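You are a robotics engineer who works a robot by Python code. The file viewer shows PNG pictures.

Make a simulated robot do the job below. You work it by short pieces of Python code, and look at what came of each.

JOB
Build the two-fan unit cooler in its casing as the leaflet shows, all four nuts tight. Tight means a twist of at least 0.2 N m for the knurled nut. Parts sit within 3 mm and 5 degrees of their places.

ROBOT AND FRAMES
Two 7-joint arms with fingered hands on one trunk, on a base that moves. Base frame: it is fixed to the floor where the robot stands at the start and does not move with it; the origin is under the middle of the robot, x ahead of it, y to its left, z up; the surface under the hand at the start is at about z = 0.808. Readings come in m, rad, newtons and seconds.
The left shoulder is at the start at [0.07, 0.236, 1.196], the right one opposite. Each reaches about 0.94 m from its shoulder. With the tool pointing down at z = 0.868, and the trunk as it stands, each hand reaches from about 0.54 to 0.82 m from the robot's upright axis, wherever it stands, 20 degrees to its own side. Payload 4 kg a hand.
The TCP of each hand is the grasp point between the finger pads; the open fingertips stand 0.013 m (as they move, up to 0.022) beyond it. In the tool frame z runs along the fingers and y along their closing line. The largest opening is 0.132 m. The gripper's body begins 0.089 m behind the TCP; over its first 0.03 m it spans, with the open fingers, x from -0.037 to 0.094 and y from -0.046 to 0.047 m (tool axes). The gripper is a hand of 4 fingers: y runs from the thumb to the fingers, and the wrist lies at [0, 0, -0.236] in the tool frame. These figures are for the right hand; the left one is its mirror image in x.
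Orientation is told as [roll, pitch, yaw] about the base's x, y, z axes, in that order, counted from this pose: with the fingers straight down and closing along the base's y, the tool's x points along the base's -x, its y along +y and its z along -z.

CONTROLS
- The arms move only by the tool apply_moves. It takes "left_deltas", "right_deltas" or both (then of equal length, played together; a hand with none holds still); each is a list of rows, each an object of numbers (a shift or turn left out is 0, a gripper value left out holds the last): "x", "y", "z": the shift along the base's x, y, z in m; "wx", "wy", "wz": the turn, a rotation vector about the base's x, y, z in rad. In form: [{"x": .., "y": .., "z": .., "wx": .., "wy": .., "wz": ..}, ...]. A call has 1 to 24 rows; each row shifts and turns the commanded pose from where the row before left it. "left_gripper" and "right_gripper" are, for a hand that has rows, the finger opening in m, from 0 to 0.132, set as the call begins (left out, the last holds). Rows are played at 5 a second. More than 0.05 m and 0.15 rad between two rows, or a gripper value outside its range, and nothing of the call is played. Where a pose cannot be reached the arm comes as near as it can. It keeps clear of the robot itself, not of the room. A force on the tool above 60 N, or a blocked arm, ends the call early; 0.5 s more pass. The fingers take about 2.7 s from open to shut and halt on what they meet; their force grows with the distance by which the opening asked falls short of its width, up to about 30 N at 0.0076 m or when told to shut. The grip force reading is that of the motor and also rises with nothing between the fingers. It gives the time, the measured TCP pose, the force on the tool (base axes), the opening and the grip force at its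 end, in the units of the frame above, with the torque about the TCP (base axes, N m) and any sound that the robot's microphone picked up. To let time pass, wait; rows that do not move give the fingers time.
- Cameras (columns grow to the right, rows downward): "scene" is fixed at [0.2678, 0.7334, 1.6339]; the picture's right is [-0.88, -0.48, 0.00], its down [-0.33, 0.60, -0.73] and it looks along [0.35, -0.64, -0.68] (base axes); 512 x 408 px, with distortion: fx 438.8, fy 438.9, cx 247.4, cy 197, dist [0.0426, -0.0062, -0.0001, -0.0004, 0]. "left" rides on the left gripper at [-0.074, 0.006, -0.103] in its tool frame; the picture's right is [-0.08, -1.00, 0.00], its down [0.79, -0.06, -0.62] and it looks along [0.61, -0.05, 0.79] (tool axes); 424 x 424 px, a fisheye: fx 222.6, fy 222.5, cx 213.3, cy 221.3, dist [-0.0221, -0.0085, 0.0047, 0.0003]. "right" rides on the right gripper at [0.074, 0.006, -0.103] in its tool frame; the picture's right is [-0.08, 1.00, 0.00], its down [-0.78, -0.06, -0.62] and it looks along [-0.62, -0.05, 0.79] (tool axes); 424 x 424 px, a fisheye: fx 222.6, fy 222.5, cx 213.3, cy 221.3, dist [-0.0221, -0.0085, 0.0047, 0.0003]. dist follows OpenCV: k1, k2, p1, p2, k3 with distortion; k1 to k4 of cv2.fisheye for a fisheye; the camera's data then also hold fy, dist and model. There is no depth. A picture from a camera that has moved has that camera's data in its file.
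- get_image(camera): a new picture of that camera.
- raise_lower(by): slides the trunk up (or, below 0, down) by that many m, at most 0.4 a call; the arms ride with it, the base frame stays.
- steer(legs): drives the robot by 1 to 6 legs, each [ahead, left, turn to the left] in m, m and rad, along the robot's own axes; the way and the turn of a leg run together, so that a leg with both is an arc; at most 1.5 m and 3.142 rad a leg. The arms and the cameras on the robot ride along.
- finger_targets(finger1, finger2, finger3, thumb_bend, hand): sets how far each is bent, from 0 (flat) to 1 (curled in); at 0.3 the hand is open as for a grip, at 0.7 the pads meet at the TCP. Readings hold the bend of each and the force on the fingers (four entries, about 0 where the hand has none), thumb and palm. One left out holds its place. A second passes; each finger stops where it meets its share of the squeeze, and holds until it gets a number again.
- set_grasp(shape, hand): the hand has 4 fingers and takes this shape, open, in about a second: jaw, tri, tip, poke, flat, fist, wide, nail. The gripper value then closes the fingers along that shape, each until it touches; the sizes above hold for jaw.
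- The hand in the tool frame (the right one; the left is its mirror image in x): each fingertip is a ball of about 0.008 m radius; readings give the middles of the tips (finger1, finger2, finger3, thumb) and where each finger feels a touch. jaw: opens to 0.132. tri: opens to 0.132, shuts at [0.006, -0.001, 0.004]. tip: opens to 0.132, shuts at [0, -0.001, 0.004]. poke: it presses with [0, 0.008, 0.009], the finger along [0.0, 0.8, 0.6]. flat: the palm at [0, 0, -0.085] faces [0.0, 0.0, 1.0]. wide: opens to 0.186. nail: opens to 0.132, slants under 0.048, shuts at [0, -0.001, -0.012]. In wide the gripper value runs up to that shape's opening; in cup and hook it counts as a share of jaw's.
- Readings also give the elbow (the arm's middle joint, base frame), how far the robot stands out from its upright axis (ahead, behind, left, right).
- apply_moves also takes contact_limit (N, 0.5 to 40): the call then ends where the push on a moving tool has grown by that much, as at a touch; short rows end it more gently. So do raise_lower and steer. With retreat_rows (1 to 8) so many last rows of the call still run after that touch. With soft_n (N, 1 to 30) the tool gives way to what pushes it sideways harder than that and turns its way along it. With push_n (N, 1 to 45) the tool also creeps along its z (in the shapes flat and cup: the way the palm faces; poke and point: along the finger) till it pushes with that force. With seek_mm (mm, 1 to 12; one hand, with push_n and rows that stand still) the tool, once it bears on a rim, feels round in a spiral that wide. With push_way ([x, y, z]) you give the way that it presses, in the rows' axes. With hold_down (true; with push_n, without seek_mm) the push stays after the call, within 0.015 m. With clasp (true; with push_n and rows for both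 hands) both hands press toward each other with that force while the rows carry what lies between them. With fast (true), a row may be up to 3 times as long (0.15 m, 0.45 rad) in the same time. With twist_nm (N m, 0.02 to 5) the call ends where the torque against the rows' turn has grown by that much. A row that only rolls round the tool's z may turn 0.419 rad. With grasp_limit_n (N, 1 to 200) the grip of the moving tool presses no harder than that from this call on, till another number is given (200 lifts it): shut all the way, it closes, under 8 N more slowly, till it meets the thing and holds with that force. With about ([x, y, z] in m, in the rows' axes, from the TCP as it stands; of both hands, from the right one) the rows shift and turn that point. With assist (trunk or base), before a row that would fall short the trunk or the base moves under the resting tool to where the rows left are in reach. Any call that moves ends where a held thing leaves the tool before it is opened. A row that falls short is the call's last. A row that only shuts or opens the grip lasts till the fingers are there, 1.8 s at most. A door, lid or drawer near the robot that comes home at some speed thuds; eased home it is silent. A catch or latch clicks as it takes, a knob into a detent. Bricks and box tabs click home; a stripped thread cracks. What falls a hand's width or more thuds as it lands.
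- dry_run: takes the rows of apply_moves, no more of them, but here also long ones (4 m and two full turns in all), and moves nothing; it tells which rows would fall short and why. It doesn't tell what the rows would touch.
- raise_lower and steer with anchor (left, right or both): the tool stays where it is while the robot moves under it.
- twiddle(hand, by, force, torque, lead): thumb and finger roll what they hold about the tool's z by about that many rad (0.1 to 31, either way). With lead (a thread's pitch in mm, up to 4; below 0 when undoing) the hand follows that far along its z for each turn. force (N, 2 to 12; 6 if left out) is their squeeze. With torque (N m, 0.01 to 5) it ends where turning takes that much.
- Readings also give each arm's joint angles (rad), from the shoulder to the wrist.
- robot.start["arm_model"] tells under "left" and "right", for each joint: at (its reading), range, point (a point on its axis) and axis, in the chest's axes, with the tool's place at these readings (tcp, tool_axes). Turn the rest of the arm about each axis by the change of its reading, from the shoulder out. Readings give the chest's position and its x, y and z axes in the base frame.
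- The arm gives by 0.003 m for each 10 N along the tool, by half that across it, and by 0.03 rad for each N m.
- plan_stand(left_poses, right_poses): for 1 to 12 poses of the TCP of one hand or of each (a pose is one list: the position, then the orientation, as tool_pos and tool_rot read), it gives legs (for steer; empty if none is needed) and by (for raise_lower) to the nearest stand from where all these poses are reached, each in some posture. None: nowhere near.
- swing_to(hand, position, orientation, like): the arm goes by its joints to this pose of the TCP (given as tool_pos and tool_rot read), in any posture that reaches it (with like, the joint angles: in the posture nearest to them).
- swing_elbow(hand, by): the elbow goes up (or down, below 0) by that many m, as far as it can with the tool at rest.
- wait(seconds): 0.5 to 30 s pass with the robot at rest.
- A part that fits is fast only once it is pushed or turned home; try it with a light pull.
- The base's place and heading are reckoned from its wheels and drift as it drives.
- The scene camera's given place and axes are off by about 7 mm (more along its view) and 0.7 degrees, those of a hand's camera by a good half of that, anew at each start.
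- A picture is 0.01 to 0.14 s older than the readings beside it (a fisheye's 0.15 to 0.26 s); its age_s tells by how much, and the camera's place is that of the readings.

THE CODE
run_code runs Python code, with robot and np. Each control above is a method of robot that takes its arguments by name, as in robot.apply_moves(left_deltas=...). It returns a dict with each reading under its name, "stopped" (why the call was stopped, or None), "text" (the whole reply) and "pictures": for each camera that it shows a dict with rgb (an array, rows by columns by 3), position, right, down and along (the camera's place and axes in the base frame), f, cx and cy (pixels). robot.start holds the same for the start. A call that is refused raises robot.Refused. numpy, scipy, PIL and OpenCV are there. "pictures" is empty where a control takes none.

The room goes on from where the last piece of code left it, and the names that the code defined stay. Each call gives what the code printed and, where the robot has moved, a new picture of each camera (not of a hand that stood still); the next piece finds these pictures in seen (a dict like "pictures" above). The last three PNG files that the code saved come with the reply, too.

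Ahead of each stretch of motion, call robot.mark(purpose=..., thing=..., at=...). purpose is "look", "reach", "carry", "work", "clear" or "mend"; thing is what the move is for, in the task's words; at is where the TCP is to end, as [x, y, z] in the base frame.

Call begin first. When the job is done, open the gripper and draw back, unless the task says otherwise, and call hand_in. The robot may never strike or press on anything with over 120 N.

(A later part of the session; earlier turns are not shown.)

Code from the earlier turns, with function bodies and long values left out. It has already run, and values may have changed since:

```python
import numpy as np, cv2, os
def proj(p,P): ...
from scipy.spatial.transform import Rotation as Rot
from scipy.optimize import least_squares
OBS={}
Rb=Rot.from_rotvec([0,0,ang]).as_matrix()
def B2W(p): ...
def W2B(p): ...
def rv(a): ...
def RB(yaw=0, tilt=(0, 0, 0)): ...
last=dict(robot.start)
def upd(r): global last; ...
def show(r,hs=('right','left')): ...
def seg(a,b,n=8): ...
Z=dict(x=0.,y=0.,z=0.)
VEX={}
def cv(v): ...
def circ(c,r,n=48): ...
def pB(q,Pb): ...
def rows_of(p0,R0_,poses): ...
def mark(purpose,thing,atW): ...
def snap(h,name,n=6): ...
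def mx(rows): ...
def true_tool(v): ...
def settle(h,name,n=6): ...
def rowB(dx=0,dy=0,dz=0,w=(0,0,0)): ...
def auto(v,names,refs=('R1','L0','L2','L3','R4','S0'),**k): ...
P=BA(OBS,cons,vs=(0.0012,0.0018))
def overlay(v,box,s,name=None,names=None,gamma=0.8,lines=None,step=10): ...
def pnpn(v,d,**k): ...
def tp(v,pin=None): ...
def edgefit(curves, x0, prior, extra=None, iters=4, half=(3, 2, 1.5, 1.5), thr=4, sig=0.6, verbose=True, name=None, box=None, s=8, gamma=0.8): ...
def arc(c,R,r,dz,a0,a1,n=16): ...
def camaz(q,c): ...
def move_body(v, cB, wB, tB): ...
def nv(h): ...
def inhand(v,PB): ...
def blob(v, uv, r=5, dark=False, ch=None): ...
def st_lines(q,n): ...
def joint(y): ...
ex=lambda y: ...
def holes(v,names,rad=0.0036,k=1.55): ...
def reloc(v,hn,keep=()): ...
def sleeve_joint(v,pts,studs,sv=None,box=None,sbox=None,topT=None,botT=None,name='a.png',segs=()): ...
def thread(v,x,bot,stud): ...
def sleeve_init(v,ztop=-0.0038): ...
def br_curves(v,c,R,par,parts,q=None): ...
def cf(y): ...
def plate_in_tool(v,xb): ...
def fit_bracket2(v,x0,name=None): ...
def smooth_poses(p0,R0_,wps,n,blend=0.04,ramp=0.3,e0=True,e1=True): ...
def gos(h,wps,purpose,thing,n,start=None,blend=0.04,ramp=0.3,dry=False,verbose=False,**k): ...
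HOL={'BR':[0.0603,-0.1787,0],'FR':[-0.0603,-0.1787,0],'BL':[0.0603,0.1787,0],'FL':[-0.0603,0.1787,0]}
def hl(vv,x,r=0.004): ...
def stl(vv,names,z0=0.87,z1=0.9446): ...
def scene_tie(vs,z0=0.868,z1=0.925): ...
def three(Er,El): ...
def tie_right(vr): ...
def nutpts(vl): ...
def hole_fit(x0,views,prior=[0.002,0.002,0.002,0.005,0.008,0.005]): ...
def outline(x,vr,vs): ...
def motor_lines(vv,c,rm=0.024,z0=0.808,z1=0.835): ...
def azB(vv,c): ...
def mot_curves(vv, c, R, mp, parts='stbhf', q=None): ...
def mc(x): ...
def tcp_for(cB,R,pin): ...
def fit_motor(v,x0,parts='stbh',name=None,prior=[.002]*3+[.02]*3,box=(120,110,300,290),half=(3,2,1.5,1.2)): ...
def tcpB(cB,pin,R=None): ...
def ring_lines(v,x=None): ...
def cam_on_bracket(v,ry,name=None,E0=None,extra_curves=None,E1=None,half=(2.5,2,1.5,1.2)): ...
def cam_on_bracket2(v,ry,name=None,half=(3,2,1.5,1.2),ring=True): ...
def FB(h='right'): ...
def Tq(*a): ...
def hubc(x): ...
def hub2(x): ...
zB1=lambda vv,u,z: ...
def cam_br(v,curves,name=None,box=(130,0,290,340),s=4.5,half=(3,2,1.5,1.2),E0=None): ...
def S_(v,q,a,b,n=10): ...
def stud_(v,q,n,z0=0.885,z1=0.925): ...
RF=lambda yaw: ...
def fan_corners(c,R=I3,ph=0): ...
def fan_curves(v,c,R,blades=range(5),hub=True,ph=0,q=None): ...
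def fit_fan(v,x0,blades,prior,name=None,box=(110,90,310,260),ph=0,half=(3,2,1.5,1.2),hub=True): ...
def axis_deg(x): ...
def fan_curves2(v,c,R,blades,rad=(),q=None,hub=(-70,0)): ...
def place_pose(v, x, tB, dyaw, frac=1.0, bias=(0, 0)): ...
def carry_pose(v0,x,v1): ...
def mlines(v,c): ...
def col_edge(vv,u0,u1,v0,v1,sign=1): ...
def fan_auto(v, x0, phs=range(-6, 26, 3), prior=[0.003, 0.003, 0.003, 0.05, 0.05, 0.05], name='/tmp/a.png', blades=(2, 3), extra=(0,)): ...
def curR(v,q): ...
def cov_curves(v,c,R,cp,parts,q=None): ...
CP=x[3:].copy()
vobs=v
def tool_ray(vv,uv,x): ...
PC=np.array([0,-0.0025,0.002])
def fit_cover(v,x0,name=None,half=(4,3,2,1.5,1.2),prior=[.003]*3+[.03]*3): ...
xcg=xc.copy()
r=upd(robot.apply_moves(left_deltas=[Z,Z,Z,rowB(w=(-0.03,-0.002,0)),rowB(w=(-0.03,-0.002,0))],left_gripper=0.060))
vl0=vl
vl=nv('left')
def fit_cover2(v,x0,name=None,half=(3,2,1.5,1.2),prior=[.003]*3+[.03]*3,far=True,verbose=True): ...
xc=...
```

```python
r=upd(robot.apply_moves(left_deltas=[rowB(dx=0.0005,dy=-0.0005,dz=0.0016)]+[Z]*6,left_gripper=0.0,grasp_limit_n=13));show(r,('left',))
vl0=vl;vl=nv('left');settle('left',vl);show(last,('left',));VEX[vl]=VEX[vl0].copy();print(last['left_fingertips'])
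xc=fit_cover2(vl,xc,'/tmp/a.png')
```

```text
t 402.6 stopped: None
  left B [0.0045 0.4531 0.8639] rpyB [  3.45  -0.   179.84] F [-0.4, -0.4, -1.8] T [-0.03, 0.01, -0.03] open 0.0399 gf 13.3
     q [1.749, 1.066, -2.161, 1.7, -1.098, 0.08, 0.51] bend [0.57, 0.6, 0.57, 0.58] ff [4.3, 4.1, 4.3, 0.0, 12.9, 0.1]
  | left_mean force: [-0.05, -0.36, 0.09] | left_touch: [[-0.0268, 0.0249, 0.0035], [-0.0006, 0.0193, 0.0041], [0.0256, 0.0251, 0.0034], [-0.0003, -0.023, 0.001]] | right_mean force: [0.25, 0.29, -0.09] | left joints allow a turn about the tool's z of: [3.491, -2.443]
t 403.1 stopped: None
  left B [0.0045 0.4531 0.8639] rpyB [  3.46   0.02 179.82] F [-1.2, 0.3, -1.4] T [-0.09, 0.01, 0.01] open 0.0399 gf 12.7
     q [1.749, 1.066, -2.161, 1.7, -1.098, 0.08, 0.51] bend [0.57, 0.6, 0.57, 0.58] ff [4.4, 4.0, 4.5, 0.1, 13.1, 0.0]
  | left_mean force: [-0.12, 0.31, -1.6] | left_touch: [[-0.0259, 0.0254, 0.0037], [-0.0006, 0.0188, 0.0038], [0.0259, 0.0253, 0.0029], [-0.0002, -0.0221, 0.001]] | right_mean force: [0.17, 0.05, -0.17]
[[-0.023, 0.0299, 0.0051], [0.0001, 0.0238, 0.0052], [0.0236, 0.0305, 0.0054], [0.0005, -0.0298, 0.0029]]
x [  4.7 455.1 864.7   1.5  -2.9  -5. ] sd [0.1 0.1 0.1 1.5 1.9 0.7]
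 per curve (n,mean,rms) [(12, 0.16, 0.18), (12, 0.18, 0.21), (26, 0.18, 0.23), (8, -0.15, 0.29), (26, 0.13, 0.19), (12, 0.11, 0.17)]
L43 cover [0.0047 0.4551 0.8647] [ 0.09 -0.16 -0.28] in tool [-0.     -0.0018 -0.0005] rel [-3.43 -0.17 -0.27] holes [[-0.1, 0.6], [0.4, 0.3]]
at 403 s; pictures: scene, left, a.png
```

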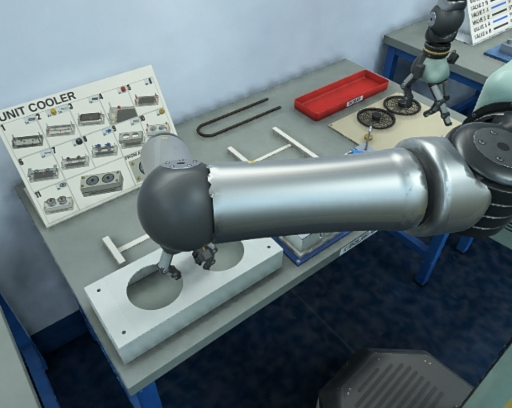

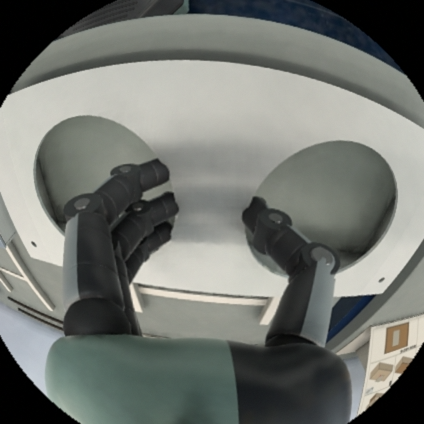

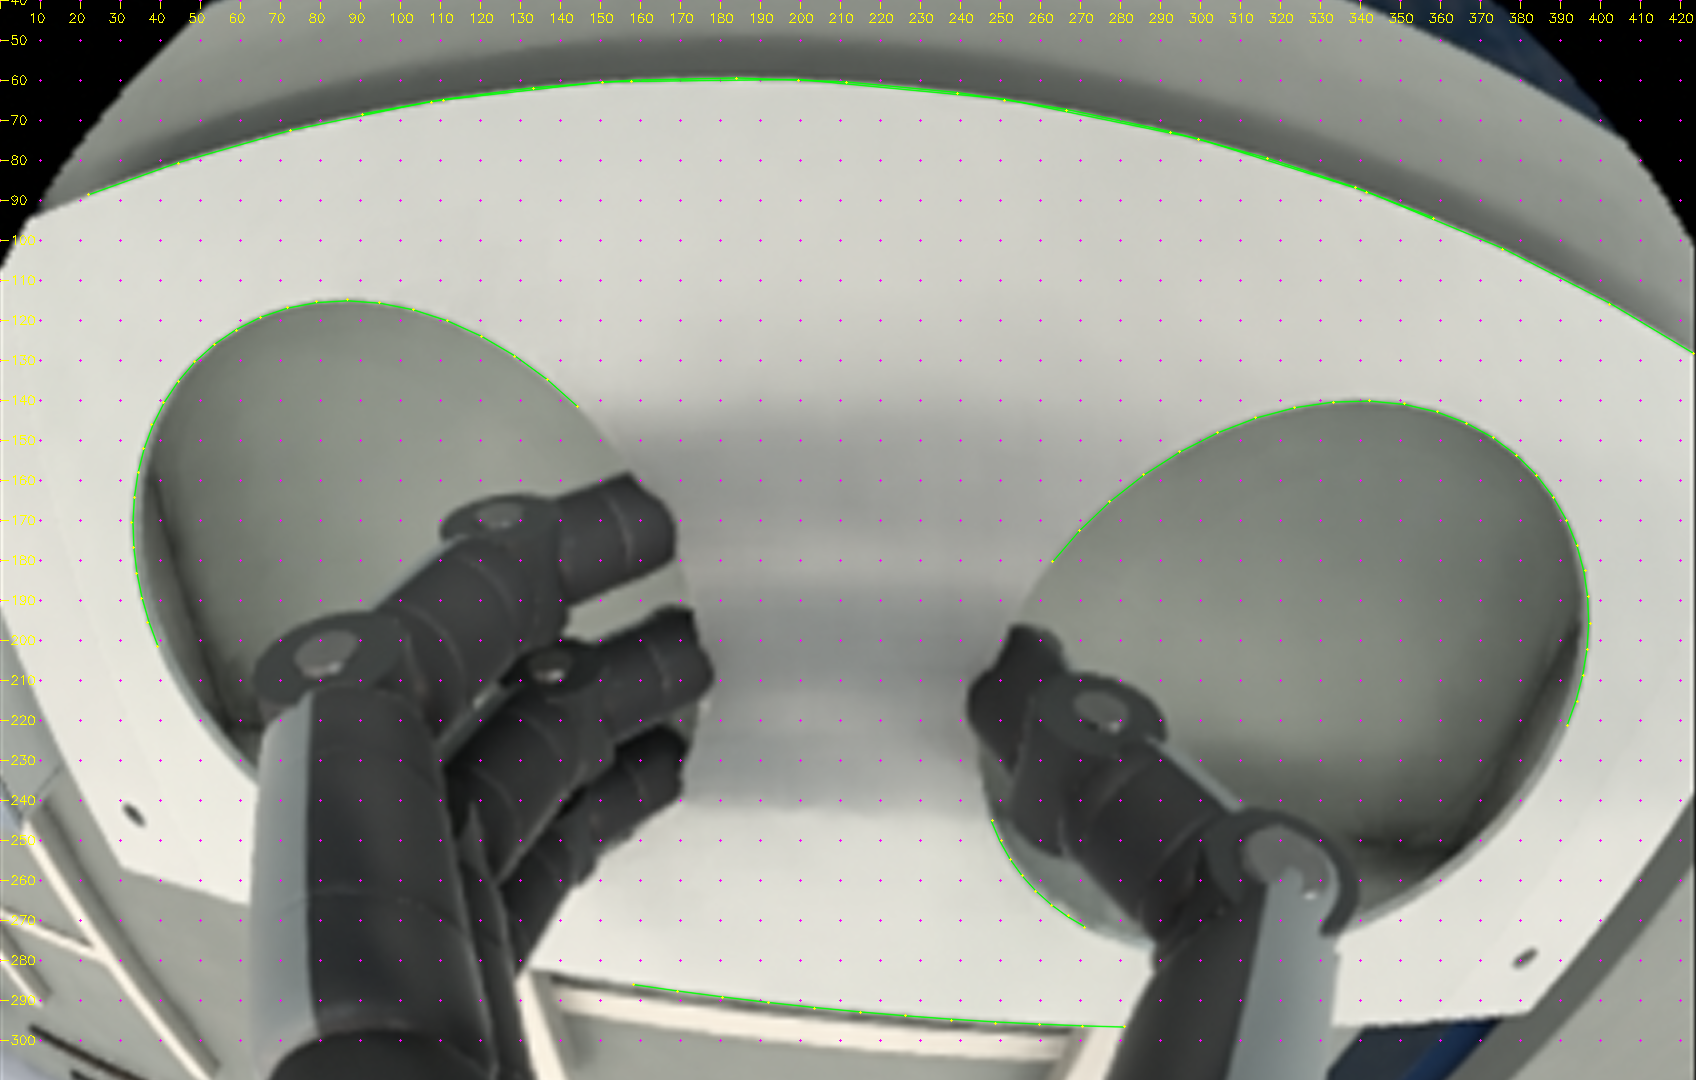

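```python
mark('carry','cover',B2W(np.array([0,-0.002,0.923])))
r=upd(robot.apply_moves(left_deltas=[rowB(dz=0.002),rowB(dz=0.003,w=(0.006,0,0)),rowB(dz=0.004,w=(0.006,0,0)),rowB(dz=0.003)]));show(r,('left',))
for i in range(2):
    vl0=vl;vl=nv('left');upd(robot.wait(seconds=0.5 if i==0 else 1.0));snap('left',vl);show(last,('left',));VEX[vl]=VEX[vl0].copy();print(last['left_fingertips'])
    xc=fit_cover2(vl,carry_pose(vl0,xc,vl),'/tmp/a.png',half=(5,3,2,1.5),verbose=False)
```

```text
t 404.7 stopped: None
  left B [0.0049 0.4512 0.8772] rpyB [  2.8   -0.12 179.84] F [-0.6, 0.2, -6.0] T [0.01, 0.04, -0.02] open 0.0399 gf 12.9
     q [1.777, 1.07, -2.15, 1.721, -1.138, 0.08, 0.525] bend [0.57, 0.6, 0.56, 0.58] ff [4.4, 3.9, 4.3, 0.1, 12.5, 0.1]
  | left_touch: [[-0.0255, 0.0257, 0.0051], [-0.0004, 0.0185, 0.0048], [0.0257, 0.0244, 0.0052], [0.0007, -0.0223, 0.0023]] | left joints allow a turn about the tool's z of: [3.491, -2.443]
t 405.2 stopped: None
  left B [0.0047 0.4516 0.8768] rpyB [  2.79  -0.12 179.87] F [0.9, 0.4, -8.0] T [-0.01, -0.01, 0.0] open 0.0399 gf 12.9
     q [1.775, 1.07, -2.15, 1.721, -1.138, 0.079, 0.524] bend [0.57, 0.6, 0.56, 0.58] ff [4.4, 3.9, 4.5, 0.1, 12.5, 0.1]
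  | left_mean force: [-0.21, 0.14, -7.6] | left_touch: [[-0.0265, 0.0246, 0.0051], [0.0001, 0.0191, 0.0048], [0.026, 0.0244, 0.0051], [-0.0008, -0.0218, 0.0018]] | right_mean force: [-0.18, 0.2, 0.33]
[[-0.023, 0.0299, 0.0051], [0.0003, 0.0253, 0.0046], [0.0236, 0.0305, 0.0054], [0.0005, -0.0298, 0.0029]]
L44 cover [0.0049 0.4535 0.8768] [ 1.48 -0.44 -0.25] in tool [ 0.     -0.0017  0.0003] rel [-4.16 -0.59 -0.29] holes [[-0.4, 0.8], [0.5, 0.7]]
t 406.2 stopped: None
  left B [0.0047 0.4516 0.877 ] rpyB [  2.79  -0.12 179.87] F [-0.7, 0.5, -7.5] T [0.01, 0.01, 0.03] open 0.0399 gf 12.9
     q [1.775, 1.07, -2.15, 1.721, -1.138, 0.079, 0.524] bend [0.57, 0.6, 0.56, 0.58] ff [4.6, 3.9, 4.4, 0.1, 12.4, 0.0]
  | left_mean force: [0.06, -0.13, -7.16] | left_touch: [[-0.026, 0.0252, 0.0047], [0.0007, 0.0191, 0.0057], [0.0259, 0.0246, 0.0049], [-0.0002, -0.022, 0.0018]] | right_mean force: [0.0, -0.01, 0.04]
[[-0.023, 0.0299, 0.0051], [0.0003, 0.0253, 0.0046], [0.0236, 0.0305, 0.0054], [0.0005, -0.0298, 0.0029]]
L45 cover [0.0049 0.4535 0.8769] [ 1.48 -0.37 -0.24] in tool [ 0.     -0.0017  0.0003] rel [-4.16 -0.52 -0.28] holes [[-0.4, 0.7], [0.5, 0.7]]
at 406 s; pictures: scene, left, a.png
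```

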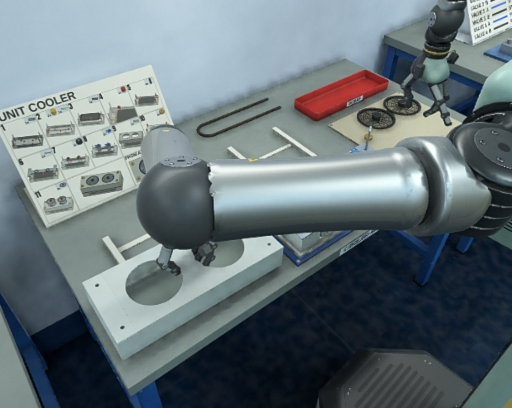

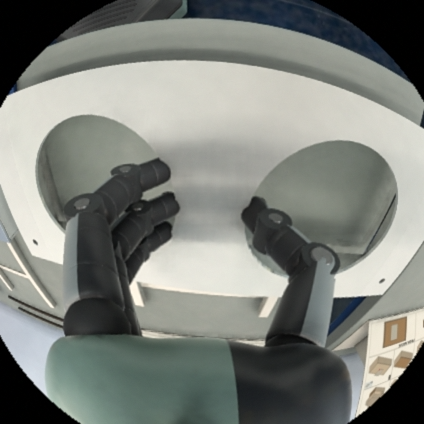

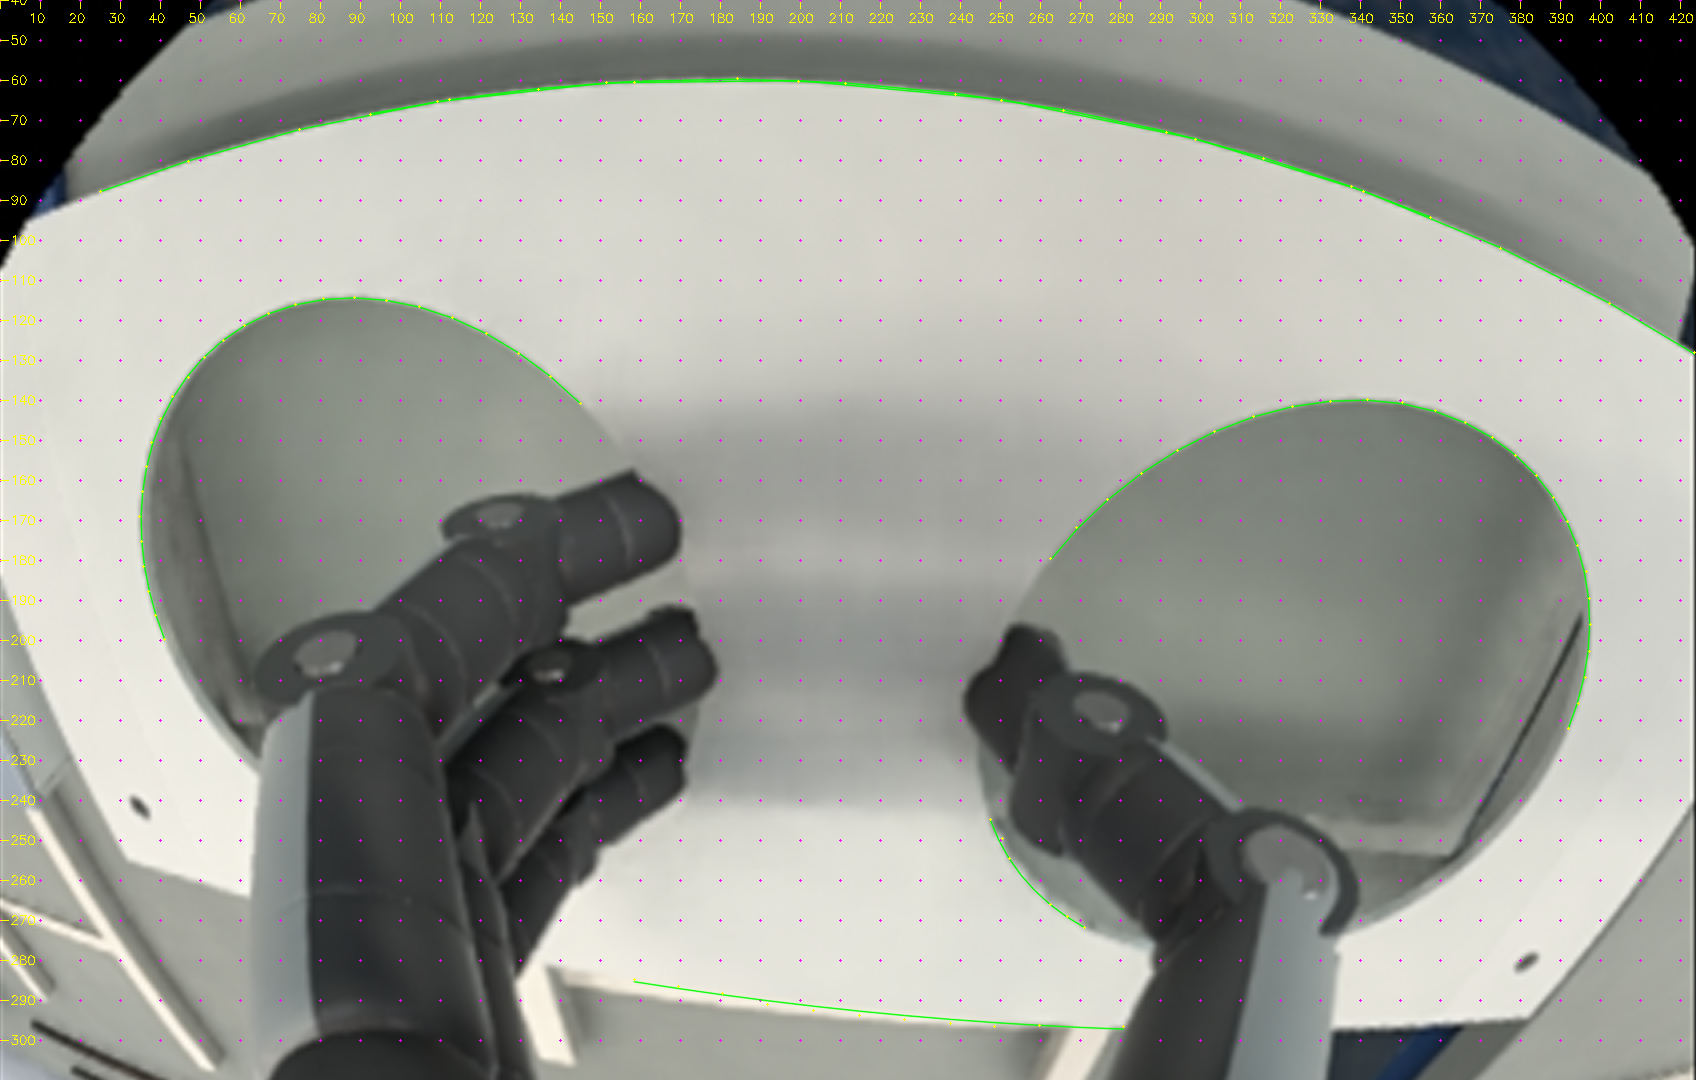

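```python
bias=np.radians([0.15,-0.15,0.0]);wc=-(xc[3:]-bias)
vg=vl;xg=xc.copy();pl,Rl=true_tool(vl)
wps=[move_body(vl,xc[:3],wc*0.7,[0.005,0.452,0.95]),move_body(vl,xc[:3],wc,[0.005,0.42,1.022]),move_body(vl,xc[:3],wc,[0.0,0.0,1.022]),move_body(vl,xc[:3],wc,[0.0,0.0,0.958])]
ps=smooth_poses(pl,Rl,wps,36,0.03,0.2);rows=rows_of(pl,Rl,ps);B_=np.array([W2B(a) for a,b in ps]);print(B_.round(3));print(mx(rows))
acc=np.diff(np.vstack([W2B(pl),W2B(pl),B_,B_[-1]]),2,axis=0)/0.04;print(np.abs(acc).max(0))
print(robot.dry_run(left_deltas=rows_of(pl,Rl,ps[1::2]))['text'])
```

```text
[[ 0.005  0.452  0.88 ]
 [ 0.005  0.452  0.886]
 [ 0.005  0.451  0.897]
 [ 0.005  0.451  0.911]
 [ 0.005  0.45   0.928]
 [ 0.005  0.448  0.947]
 [ 0.005  0.443  0.966]
 [ 0.005  0.435  0.985]
 [ 0.005  0.426  1.003]
 [ 0.005  0.413  1.015]
 [ 0.005  0.396  1.022]
 [ 0.004  0.376  1.022]
 [ 0.004  0.356  1.022]
 [ 0.004  0.335  1.022]
 [ 0.004  0.314  1.022]
 [ 0.003  0.294  1.022]
 [ 0.003  0.273  1.022]
 [ 0.003  0.252  1.022]
 [ 0.003  0.232  1.022]
 [ 0.003  0.211  1.022]
 [ 0.002  0.19   1.022]
 [ 0.002  0.17   1.022]
 [ 0.002  0.149  1.022]
 [ 0.002  0.128  1.022]
 [ 0.001  0.108  1.022]
 [ 0.001  0.087  1.022]
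 [ 0.001  0.066  1.022]
 [ 0.001  0.046  1.022]
 [ 0.     0.025  1.022]
 [ 0.     0.01   1.017]
 [ 0.     0.001  1.007]
 [-0.    -0.002  0.992]
 [-0.    -0.002  0.978]
 [-0.    -0.002  0.967]
 [-0.    -0.002  0.961]
 [-0.    -0.002  0.958]]
(36, np.float64(0.0207), np.float64(0.004))
[0.002  0.1695 0.1514]
every row is in reach
left fingertips at the last pose, as now bent (base frame): [[0.45, -0.166, 0.954], [0.473, -0.171, 0.954], [0.492, -0.185, 0.954], [0.495, -0.121, 0.952]]
at 406 s; pictures: scene
```

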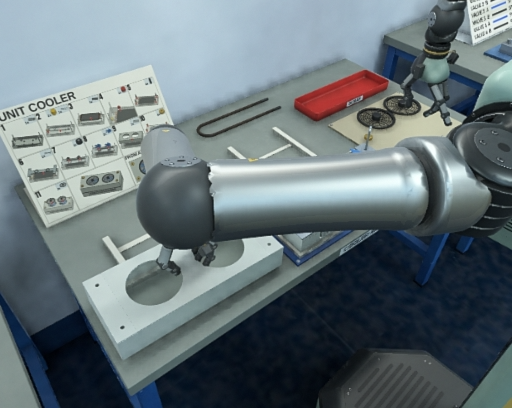

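```python
r=gos('left',[move_body(vl,xc[:3],wc*0.7,[0.005,0.452,0.95]),move_body(vl,xc[:3],wc,[0.005,0.43,1.022])],'carry','cover',11,start=(pl,Rl),blend=0.03,ramp=0.45)
vl0=vl;vl=nv('left');settle('left',vl);show(last,('left',));VEX[vl]=VEX[vl0].copy()
xc=fit_cover2(vl,carry_pose(vl0,xc,vl),None,half=(5,3,2,1.5),verbose=False)
```

```text
(11, np.float64(0.0198), np.float64(0.005))
t 408.9 stopped: None
  left B [0.0044 0.4291 1.0222] rpyB [  3.98  -0.49 179.93] F [0.0, -0.5, -7.5] T [0.0, 0.02, 0.0] open 0.0399 gf 13.0
     q [2.147, 1.061, -2.18, 1.84, -1.372, 0.291, 0.616] bend [0.57, 0.6, 0.56, 0.58] ff [4.9, 3.9, 4.5, 0.0, 12.7, 0.1]
  | left_touch: [[-0.0261, 0.0247, 0.0048], [0.0002, 0.0188, 0.0046], [0.0267, 0.0243, 0.005], [0.0, -0.0217, 0.0013]] | left joints allow a turn about the tool's z of: [3.665, -2.269]
t 409.4 stopped: None
  left B [0.0046 0.4293 1.0222] rpyB [  3.98  -0.47 179.95] F [0.1, -0.5, -7.3] T [0.0, 0.07, -0.01] open 0.0399 gf 12.5
     q [2.147, 1.061, -2.18, 1.84, -1.372, 0.291, 0.616] bend [0.57, 0.6, 0.56, 0.58] ff [4.7, 3.9, 4.6, 0.1, 12.6, 0.0]
  | left_mean force: [0.14, -0.02, -7.4] | left_touch: [[-0.0261, 0.0251, 0.0051], [-0.0004, 0.0185, 0.0058], [0.0257, 0.0249, 0.0055], [0.0002, -0.023, 0.0017]] | right_mean force: [-0.16, 0.08, 0.11]
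L46 cover [0.0048 0.431  1.0216] [ 0.21  0.13 -0.19] in tool [ 0.0001 -0.0016  0.0009] rel [-4.07 -0.37 -0.31] holes [[-0.4, 0.5], [0.1, 0.4]]
at 409 s; pictures: scene, left
```

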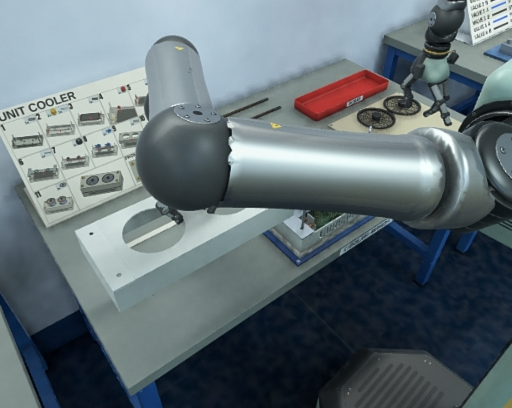

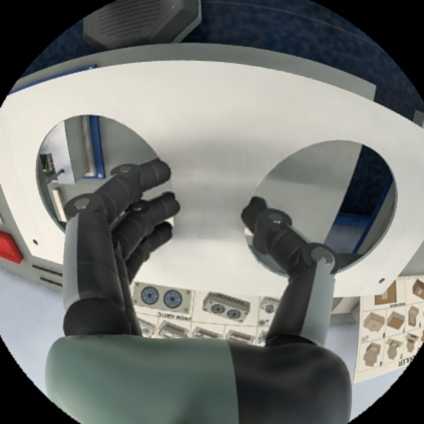

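```python
for k in('L44','L45','L46'): print(k,np.round(blob(k,(35,241.8),4.5,True),2),np.round(blob(k,(381.5,280.5),4.5,True),2))
```

```text
L44 [ 34.82 241.74] [381.46 280.56]
L45 [ 34.85 241.74] [381.52 280.47]
L46 [ 34.96 241.65] [381.36 280.12]
at 409 s; pictures: none, as the robot has not moved
```

```python
wc=-(xc[3:]-np.radians([0.15,0.0,0.0]));pl,Rl=true_tool(vl)
wps=[move_body(vl,xc[:3],wc,[0.0,0.0,1.022]),move_body(vl,xc[:3],wc,[0.0,0.0,0.958])]
r=gos('left',wps,'carry','cover',24,start=(pl,Rl),blend=0.025,ramp=0.3,verbose=True)
vl0=vl;vl,vr,vs=three(VEX[vobs],VEX[vl0]);print(vl,vr,vs);show(last,('left',))
xc=fit_cover2(vl,carry_pose(vl0,xc,vl),'/tmp/c.png',half=(5,3,2,1.5),verbose=False)
def cl(vv,x,r=0.004):
    R=rv(x[3:]);q=cv(vv);L=[pB(q,arc(x[:3]+R@np.array(h),R,r,0,0,360,20)) for h in HOL.values()]
    cs=[[-.0851,-.2004,0],[.0851,-.2004,0],[.0851,.2004,0],[-.0851,.2004,0]]
    L.append(pB(q,np.vstack([seg(a,b,14) for a,b in zip(cs,cs[1:]+cs[:1])])@R.T+x[:3]));return L
overlay(vr,(120,200,320,320),8,'/tmp/a.png',names=['stBR','stFR'],lines=cl(vr,xc))
overlay(vs,(245,130,365,245),10,'/tmp/b.png',names=['stBL','stFL','wBL','wFL'],lines=cl(vs,xc))
```

```text
(24, np.float64(0.0264), np.float64(0.0))
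[[ 0.005  0.427  1.023]
 [ 0.005  0.418  1.023]
 [ 0.004  0.404  1.023]
 [ 0.004  0.386  1.023]
 [ 0.004  0.364  1.023]
 [ 0.004  0.34   1.023]
 [ 0.003  0.314  1.023]
 [ 0.003  0.287  1.023]
 [ 0.003  0.261  1.023]
 [ 0.003  0.235  1.023]
 [ 0.002  0.208  1.023]
 [ 0.002  0.182  1.023]
 [ 0.002  0.156  1.023]
 [ 0.001  0.129  1.023]
 [ 0.001  0.103  1.023]
 [ 0.001  0.077  1.023]
 [ 0.001  0.05   1.023]
 [ 0.     0.024  1.023]
 [ 0.     0.006  1.017]
 [-0.    -0.001  1.002]
 [-0.    -0.002  0.984]
 [-0.    -0.002  0.97 ]
 [-0.    -0.002  0.962]
 [-0.    -0.002  0.959]]
t 415.2 stopped: None
  left B [ 0.0013 -0.0007  0.9587] rpyB [   3.84   -0.18 -179.97] F [0.7, 0.7, -7.7] T [0.01, -0.02, -0.02] open 0.0387 gf 13.2
     q [1.833, 0.089, -1.906, 1.792, -1.14, 0.185, 1.602] bend [0.57, 0.6, 0.57, 0.58] ff [4.6, 3.1, 4.3, 0.0, 11.0, 0.1]
  | left_touch: [[-0.026, 0.0243, 0.0045], [-0.0002, 0.0187, 0.0043], [0.0263, 0.0253, 0.0049], [0.0004, -0.0234, 0.0032]] | left joints allow a turn about the tool's z of: [4.887, -1.396]
L47 R99 S20
t 415.7 stopped: None
  left B [ 0.0012 -0.0007  0.9585] rpyB [   3.84   -0.21 -179.99] F [0.5, -0.5, -6.9] T [0.01, -0.03, 0.04] open 0.0387 gf 13.2
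     q [1.833, 0.087, -1.906, 1.792, -1.14, 0.185, 1.602] bend [0.57, 0.6, 0.57, 0.58] ff [4.6, 3.1, 4.4, 0.1, 11.0, 0.0]
  | left_mean force: [-0.05, -0.13, -7.19] | left_touch: [[-0.0265, 0.0239, 0.0047], [-0.0009, 0.0178, 0.0046], [0.0259, 0.0263, 0.0054], [-0.0005, -0.0229, 0.0045]] | right_mean force: [-0.4, -0.23, 0.2]
L47 cover [0.0015 0.0018 0.9561] [-1.56 -0.5  -0.22] in tool [ 0.0001 -0.0026  0.0027] rel [-2.16 -0.72 -0.42] holes [[-0.2, 0.5], [0.4, 0.2]]
at 416 s; pictures: scene, left, c.png, a.png, b.png
```

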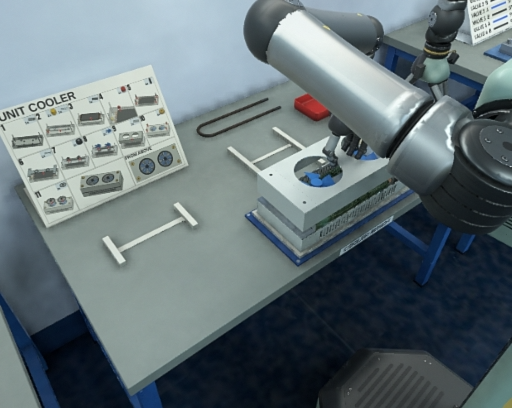

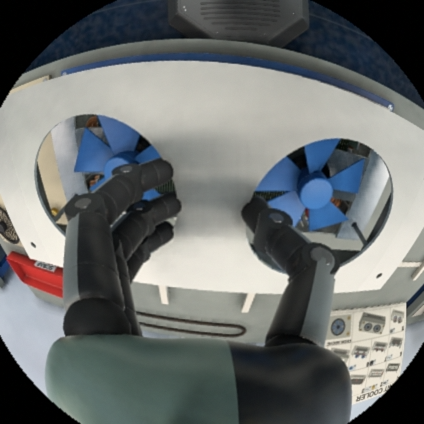

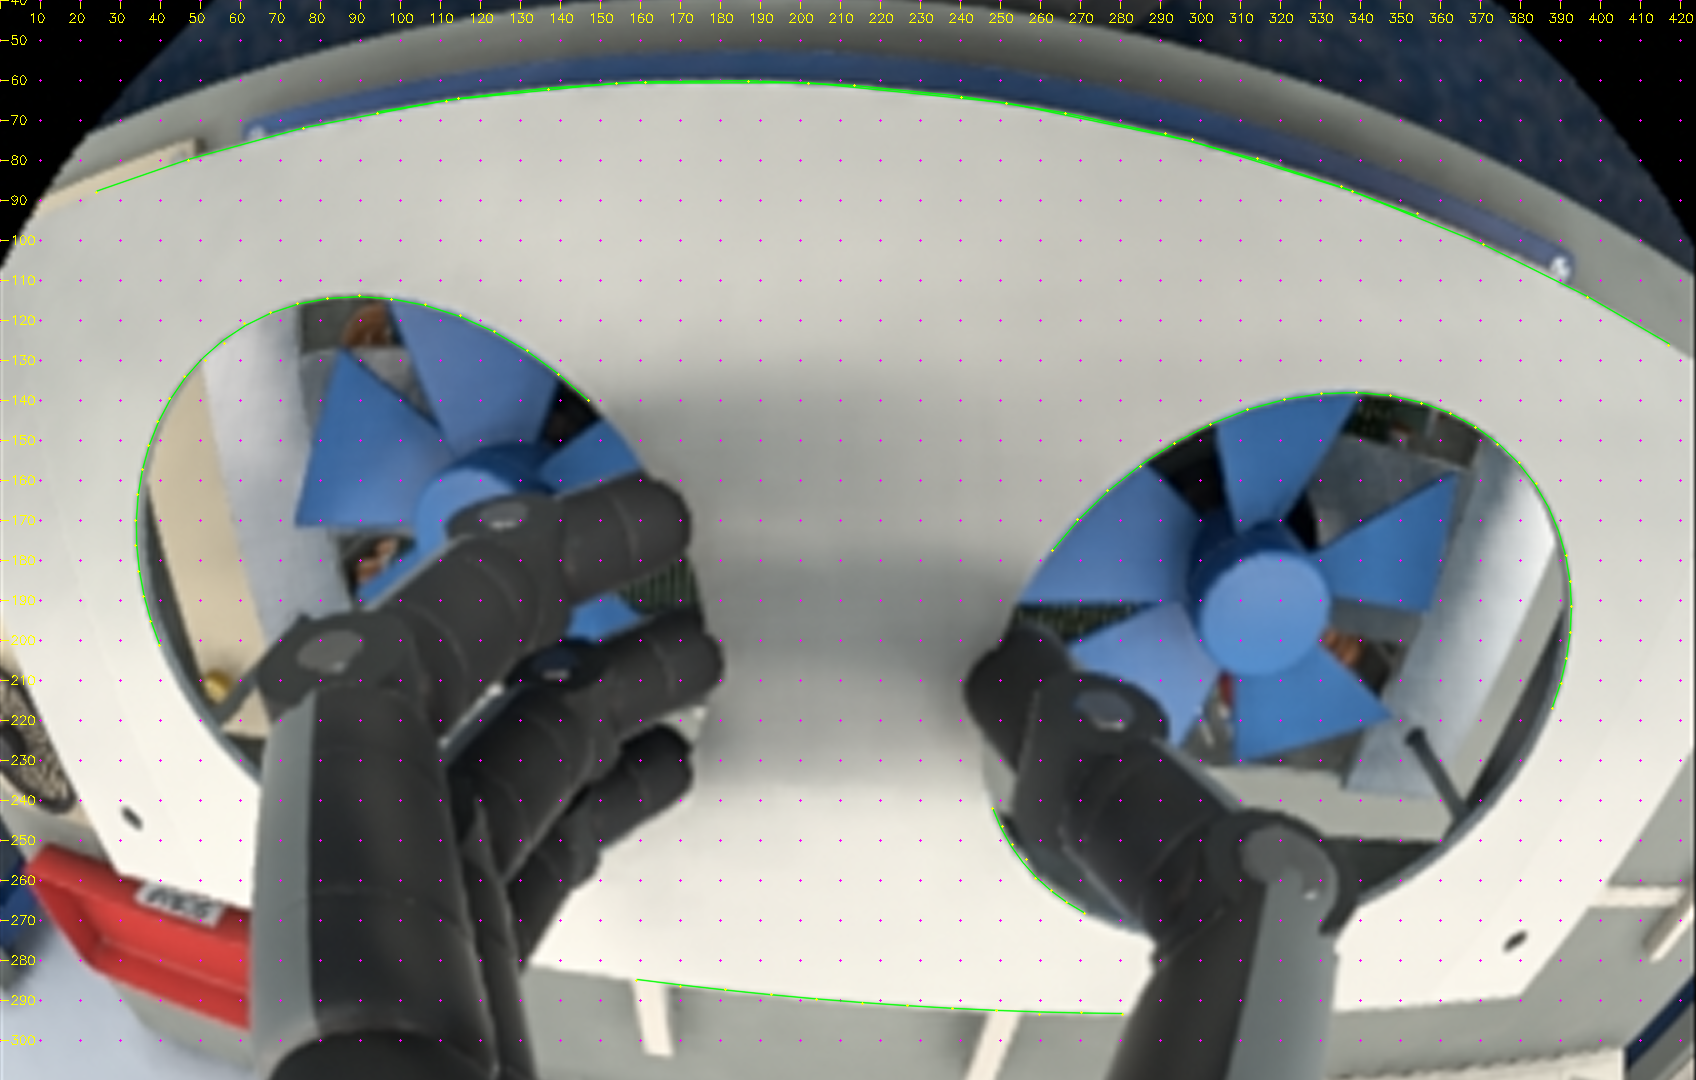

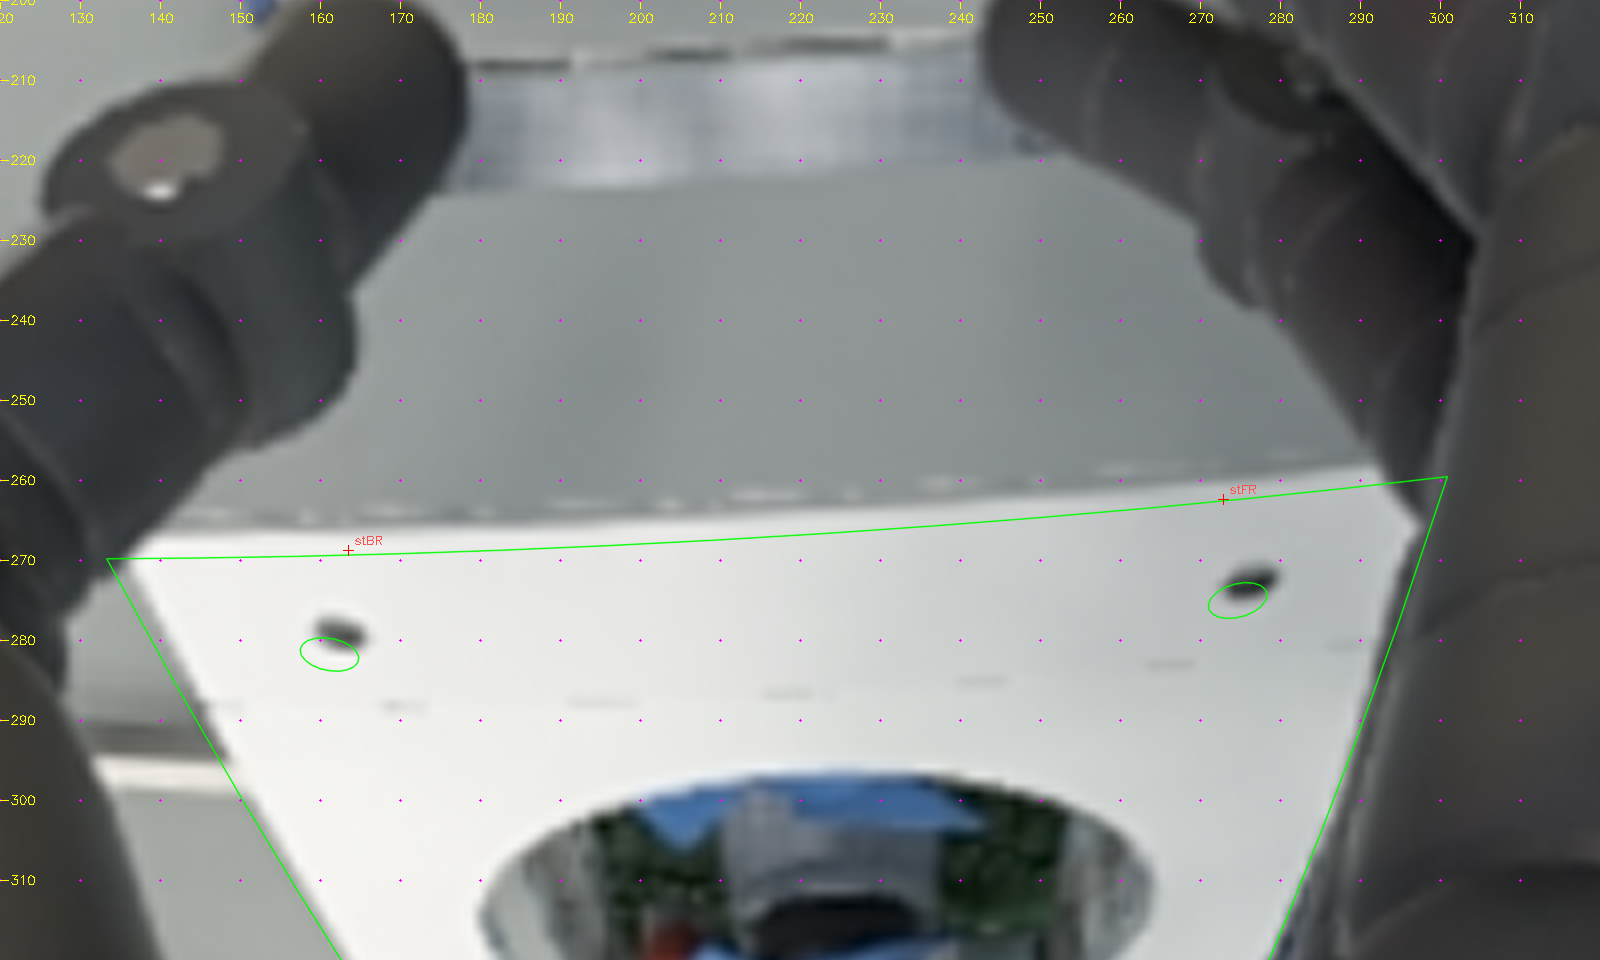

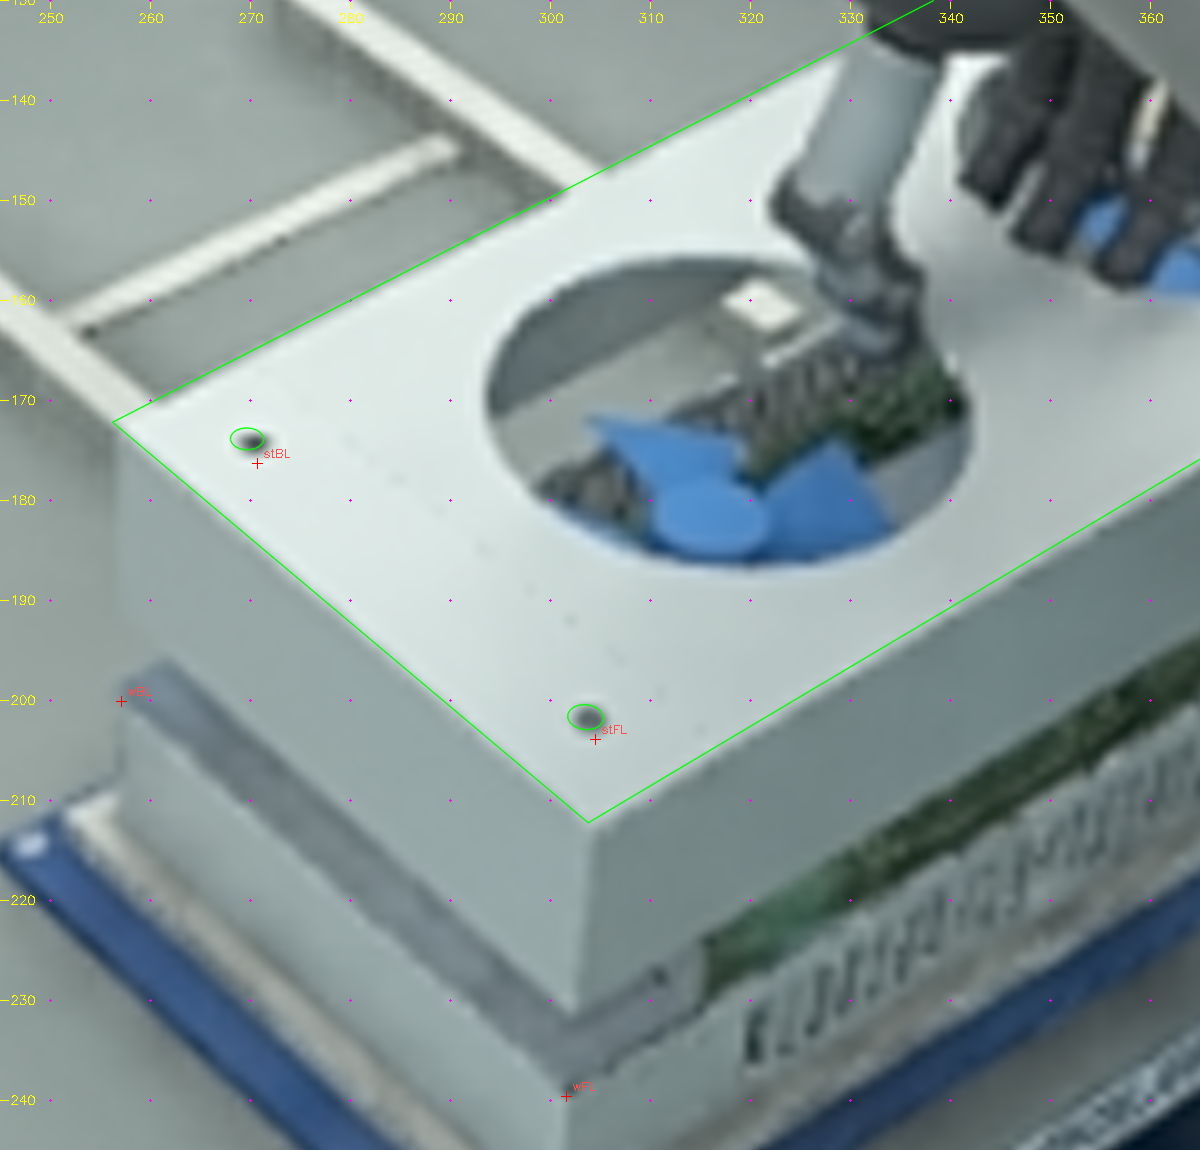

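```python
o98=OBS[vobs];o=auto(vr,list(k for k in o98 if not k.startswith('st')),refs=(vobs,),half=0.011,minc=0.8)
sh=np.median([np.array(o[k])-o98[k] for k in o],0);print('shift',sh.round(2),list(o))
print(blob(vobs,(163.6,267.6),2.4),blob(vobs,(273.1,261.3),2.4))
for k in('stBR','stFR'): o[k]=tuple(np.array(o98[k])+sh)
pnpn(vr,o,E0=VEX[vobs].copy())
ol={'bsFL':blob(vl,(390.3,107),3.2),'bsFR':blob(vl,(64.3,73.3),2.8)};print(ol,{k:proj(cv(vl),P[k])[0].round(1) for k in ol})
pL=np.array([0,0.0803,0.918]);print(pB(cv(vl),pL[None]),pB(cv(vl),np.array([[0.0603,0.1787,0.864]])))
obs=[(vr,'BR',blob(vr,(162.5,279.3),5.5,True)),(vr,'FR',blob(vr,(276,272.7),5.5,True)),(vs,'BL',blob(vs,(270.3,174.2),3,True)),(vs,'FL',blob(vs,(303.8,201.8),3.2,True))]
print(obs)
def joint_cover(vl,xc,obs,prior_e=[0.002]*3+[0.004]*3,extra_cam=None):
    # left camera's correction e is the unknown; the cover is fixed to the hand as fitted
    p0_,R0_=true_tool(vl);E0=VEX[vl].copy()
    def pose(e):
        VEX[vl]=e;p1,R1=true_tool(vl);D=R1@R0_.T
        return W2B(p1+D@(B2W(xc[:3])-p0_)),Rb.T@D@Rb@rv(xc[3:])
    Q={k:cv(k) for k in {o_[0] for o_ in obs}}
    def f(e):
        c,R=pose(e);r=[(pB(Q[k],(c+R@np.array(HOL[n]))[None])[0]-u)/0.3 for k,n,u in obs]
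        if extra_cam: r+=extra_cam(cv(vl))
        return np.concatenate(r+[(e-E0)/np.array(prior_e)])
    s=least_squares(f,E0,x_scale=0.001);c,R=pose(s.x);print('e',(s.x*1000).round(1),'res',s.fun[:-6].round(1))
    x=np.r_[c,Rot.from_matrix(R).as_rotvec()];print(x[:3].round(4),np.degrees(x[3:]).round(2))
    for k,h in HOL.items(): print(k,(((c+R@np.array(h))-W2B(P['st'+k]))*1000).round(1))
    return x
E47=VEX[vl].copy()
xj=joint_cover(vl,xc,obs,extra_cam=lambda q:[(proj(q,P['bsFL'])[0]-ol['bsFL'])/0.6,(pB(q,np.array([[0.0603,0.1787,0.864]]))[0]-np.array([353.5,224.3]))/0.7,(pB(q,np.array([[0.0002,0.0808,0.918]]))[0]-blob(vl,(316,193),20,ch=[0,1,0]))/1.5])
overlay(vr,(120,240,320,300),8,'/tmp/a.png',names=['stBR','stFR'],lines=cl(vr,xj))
overlay(vs,(245,160,335,225),12,'/tmp/b.png',names=['stBL','stFL','wBL','wFL'],lines=cl(vs,xj))
q=cv(vl);overlay(vl,(250,90,424,300),6,'/tmp/c.png',names=['bsFL','stBL'],lines=stl(vl,['stBL'],0.864)+[pB(q,circ([0,0.0808,0.918],0.0143))])
```

```text
shift [0.11 0.79] ['n1', 'n2', 'n4', 'bdFL', 'bdBL', 'bsBR']
(np.float64(164.14), np.float64(267.72)) (np.float64(272.86), np.float64(261.83))
R99 pnp [-3.3  1.7 -0.2 -2.6 -2.6 -3.2] sd [0.7 0.7 0.5 2.5 2.1 1.7] res [[0.5, -0.0], [-0.3, 0.1], [-0.8, -0.6], [-0.1, 0.4], [0.3, 0.6], [0.1, -0.1], [0.0, -0.1], [0.1, -0.1]]
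{'bsFL': (np.float64(389.4), np.float64(107.65)), 'bsFR': (np.float64(65.01), np.float64(76.49))} {'bsFL': array([388. , 105.6]), 'bsFR': array([62.9, 73.4])}
[[312.2005 191.6285]] [[350.7492 221.9718]]
[('R99', 'BR', (np.float64(162.59), np.float64(279.35))), ('R99', 'FR', (np.float64(276.36), np.float64(272.88))), ('S20', 'BL', (np.float64(270.39), np.float64(174.41))), ('S20', 'FL', (np.float64(304.02), np.float64(202.01)))]
e [-1.1 -1.2 -1.1  0.3  4.1  0.7] res [-0.6 -0.4  0.5  0.1  0.1  0.2  0.6  0.6  0.6 -0.7 -1.4 -0.5 -0.7 -1. ]
[0.0004 0.     0.9543] [-1.76 -0.31 -0.34]
BR [-0.8 -0.1 15.4]
FR [-0.7  0.4 15.1]
BL [ 1.6 -0.2  4.5]
FL [1.5 0.2 4.2]
at 416 s; pictures: a.png, b.png, c.png
```

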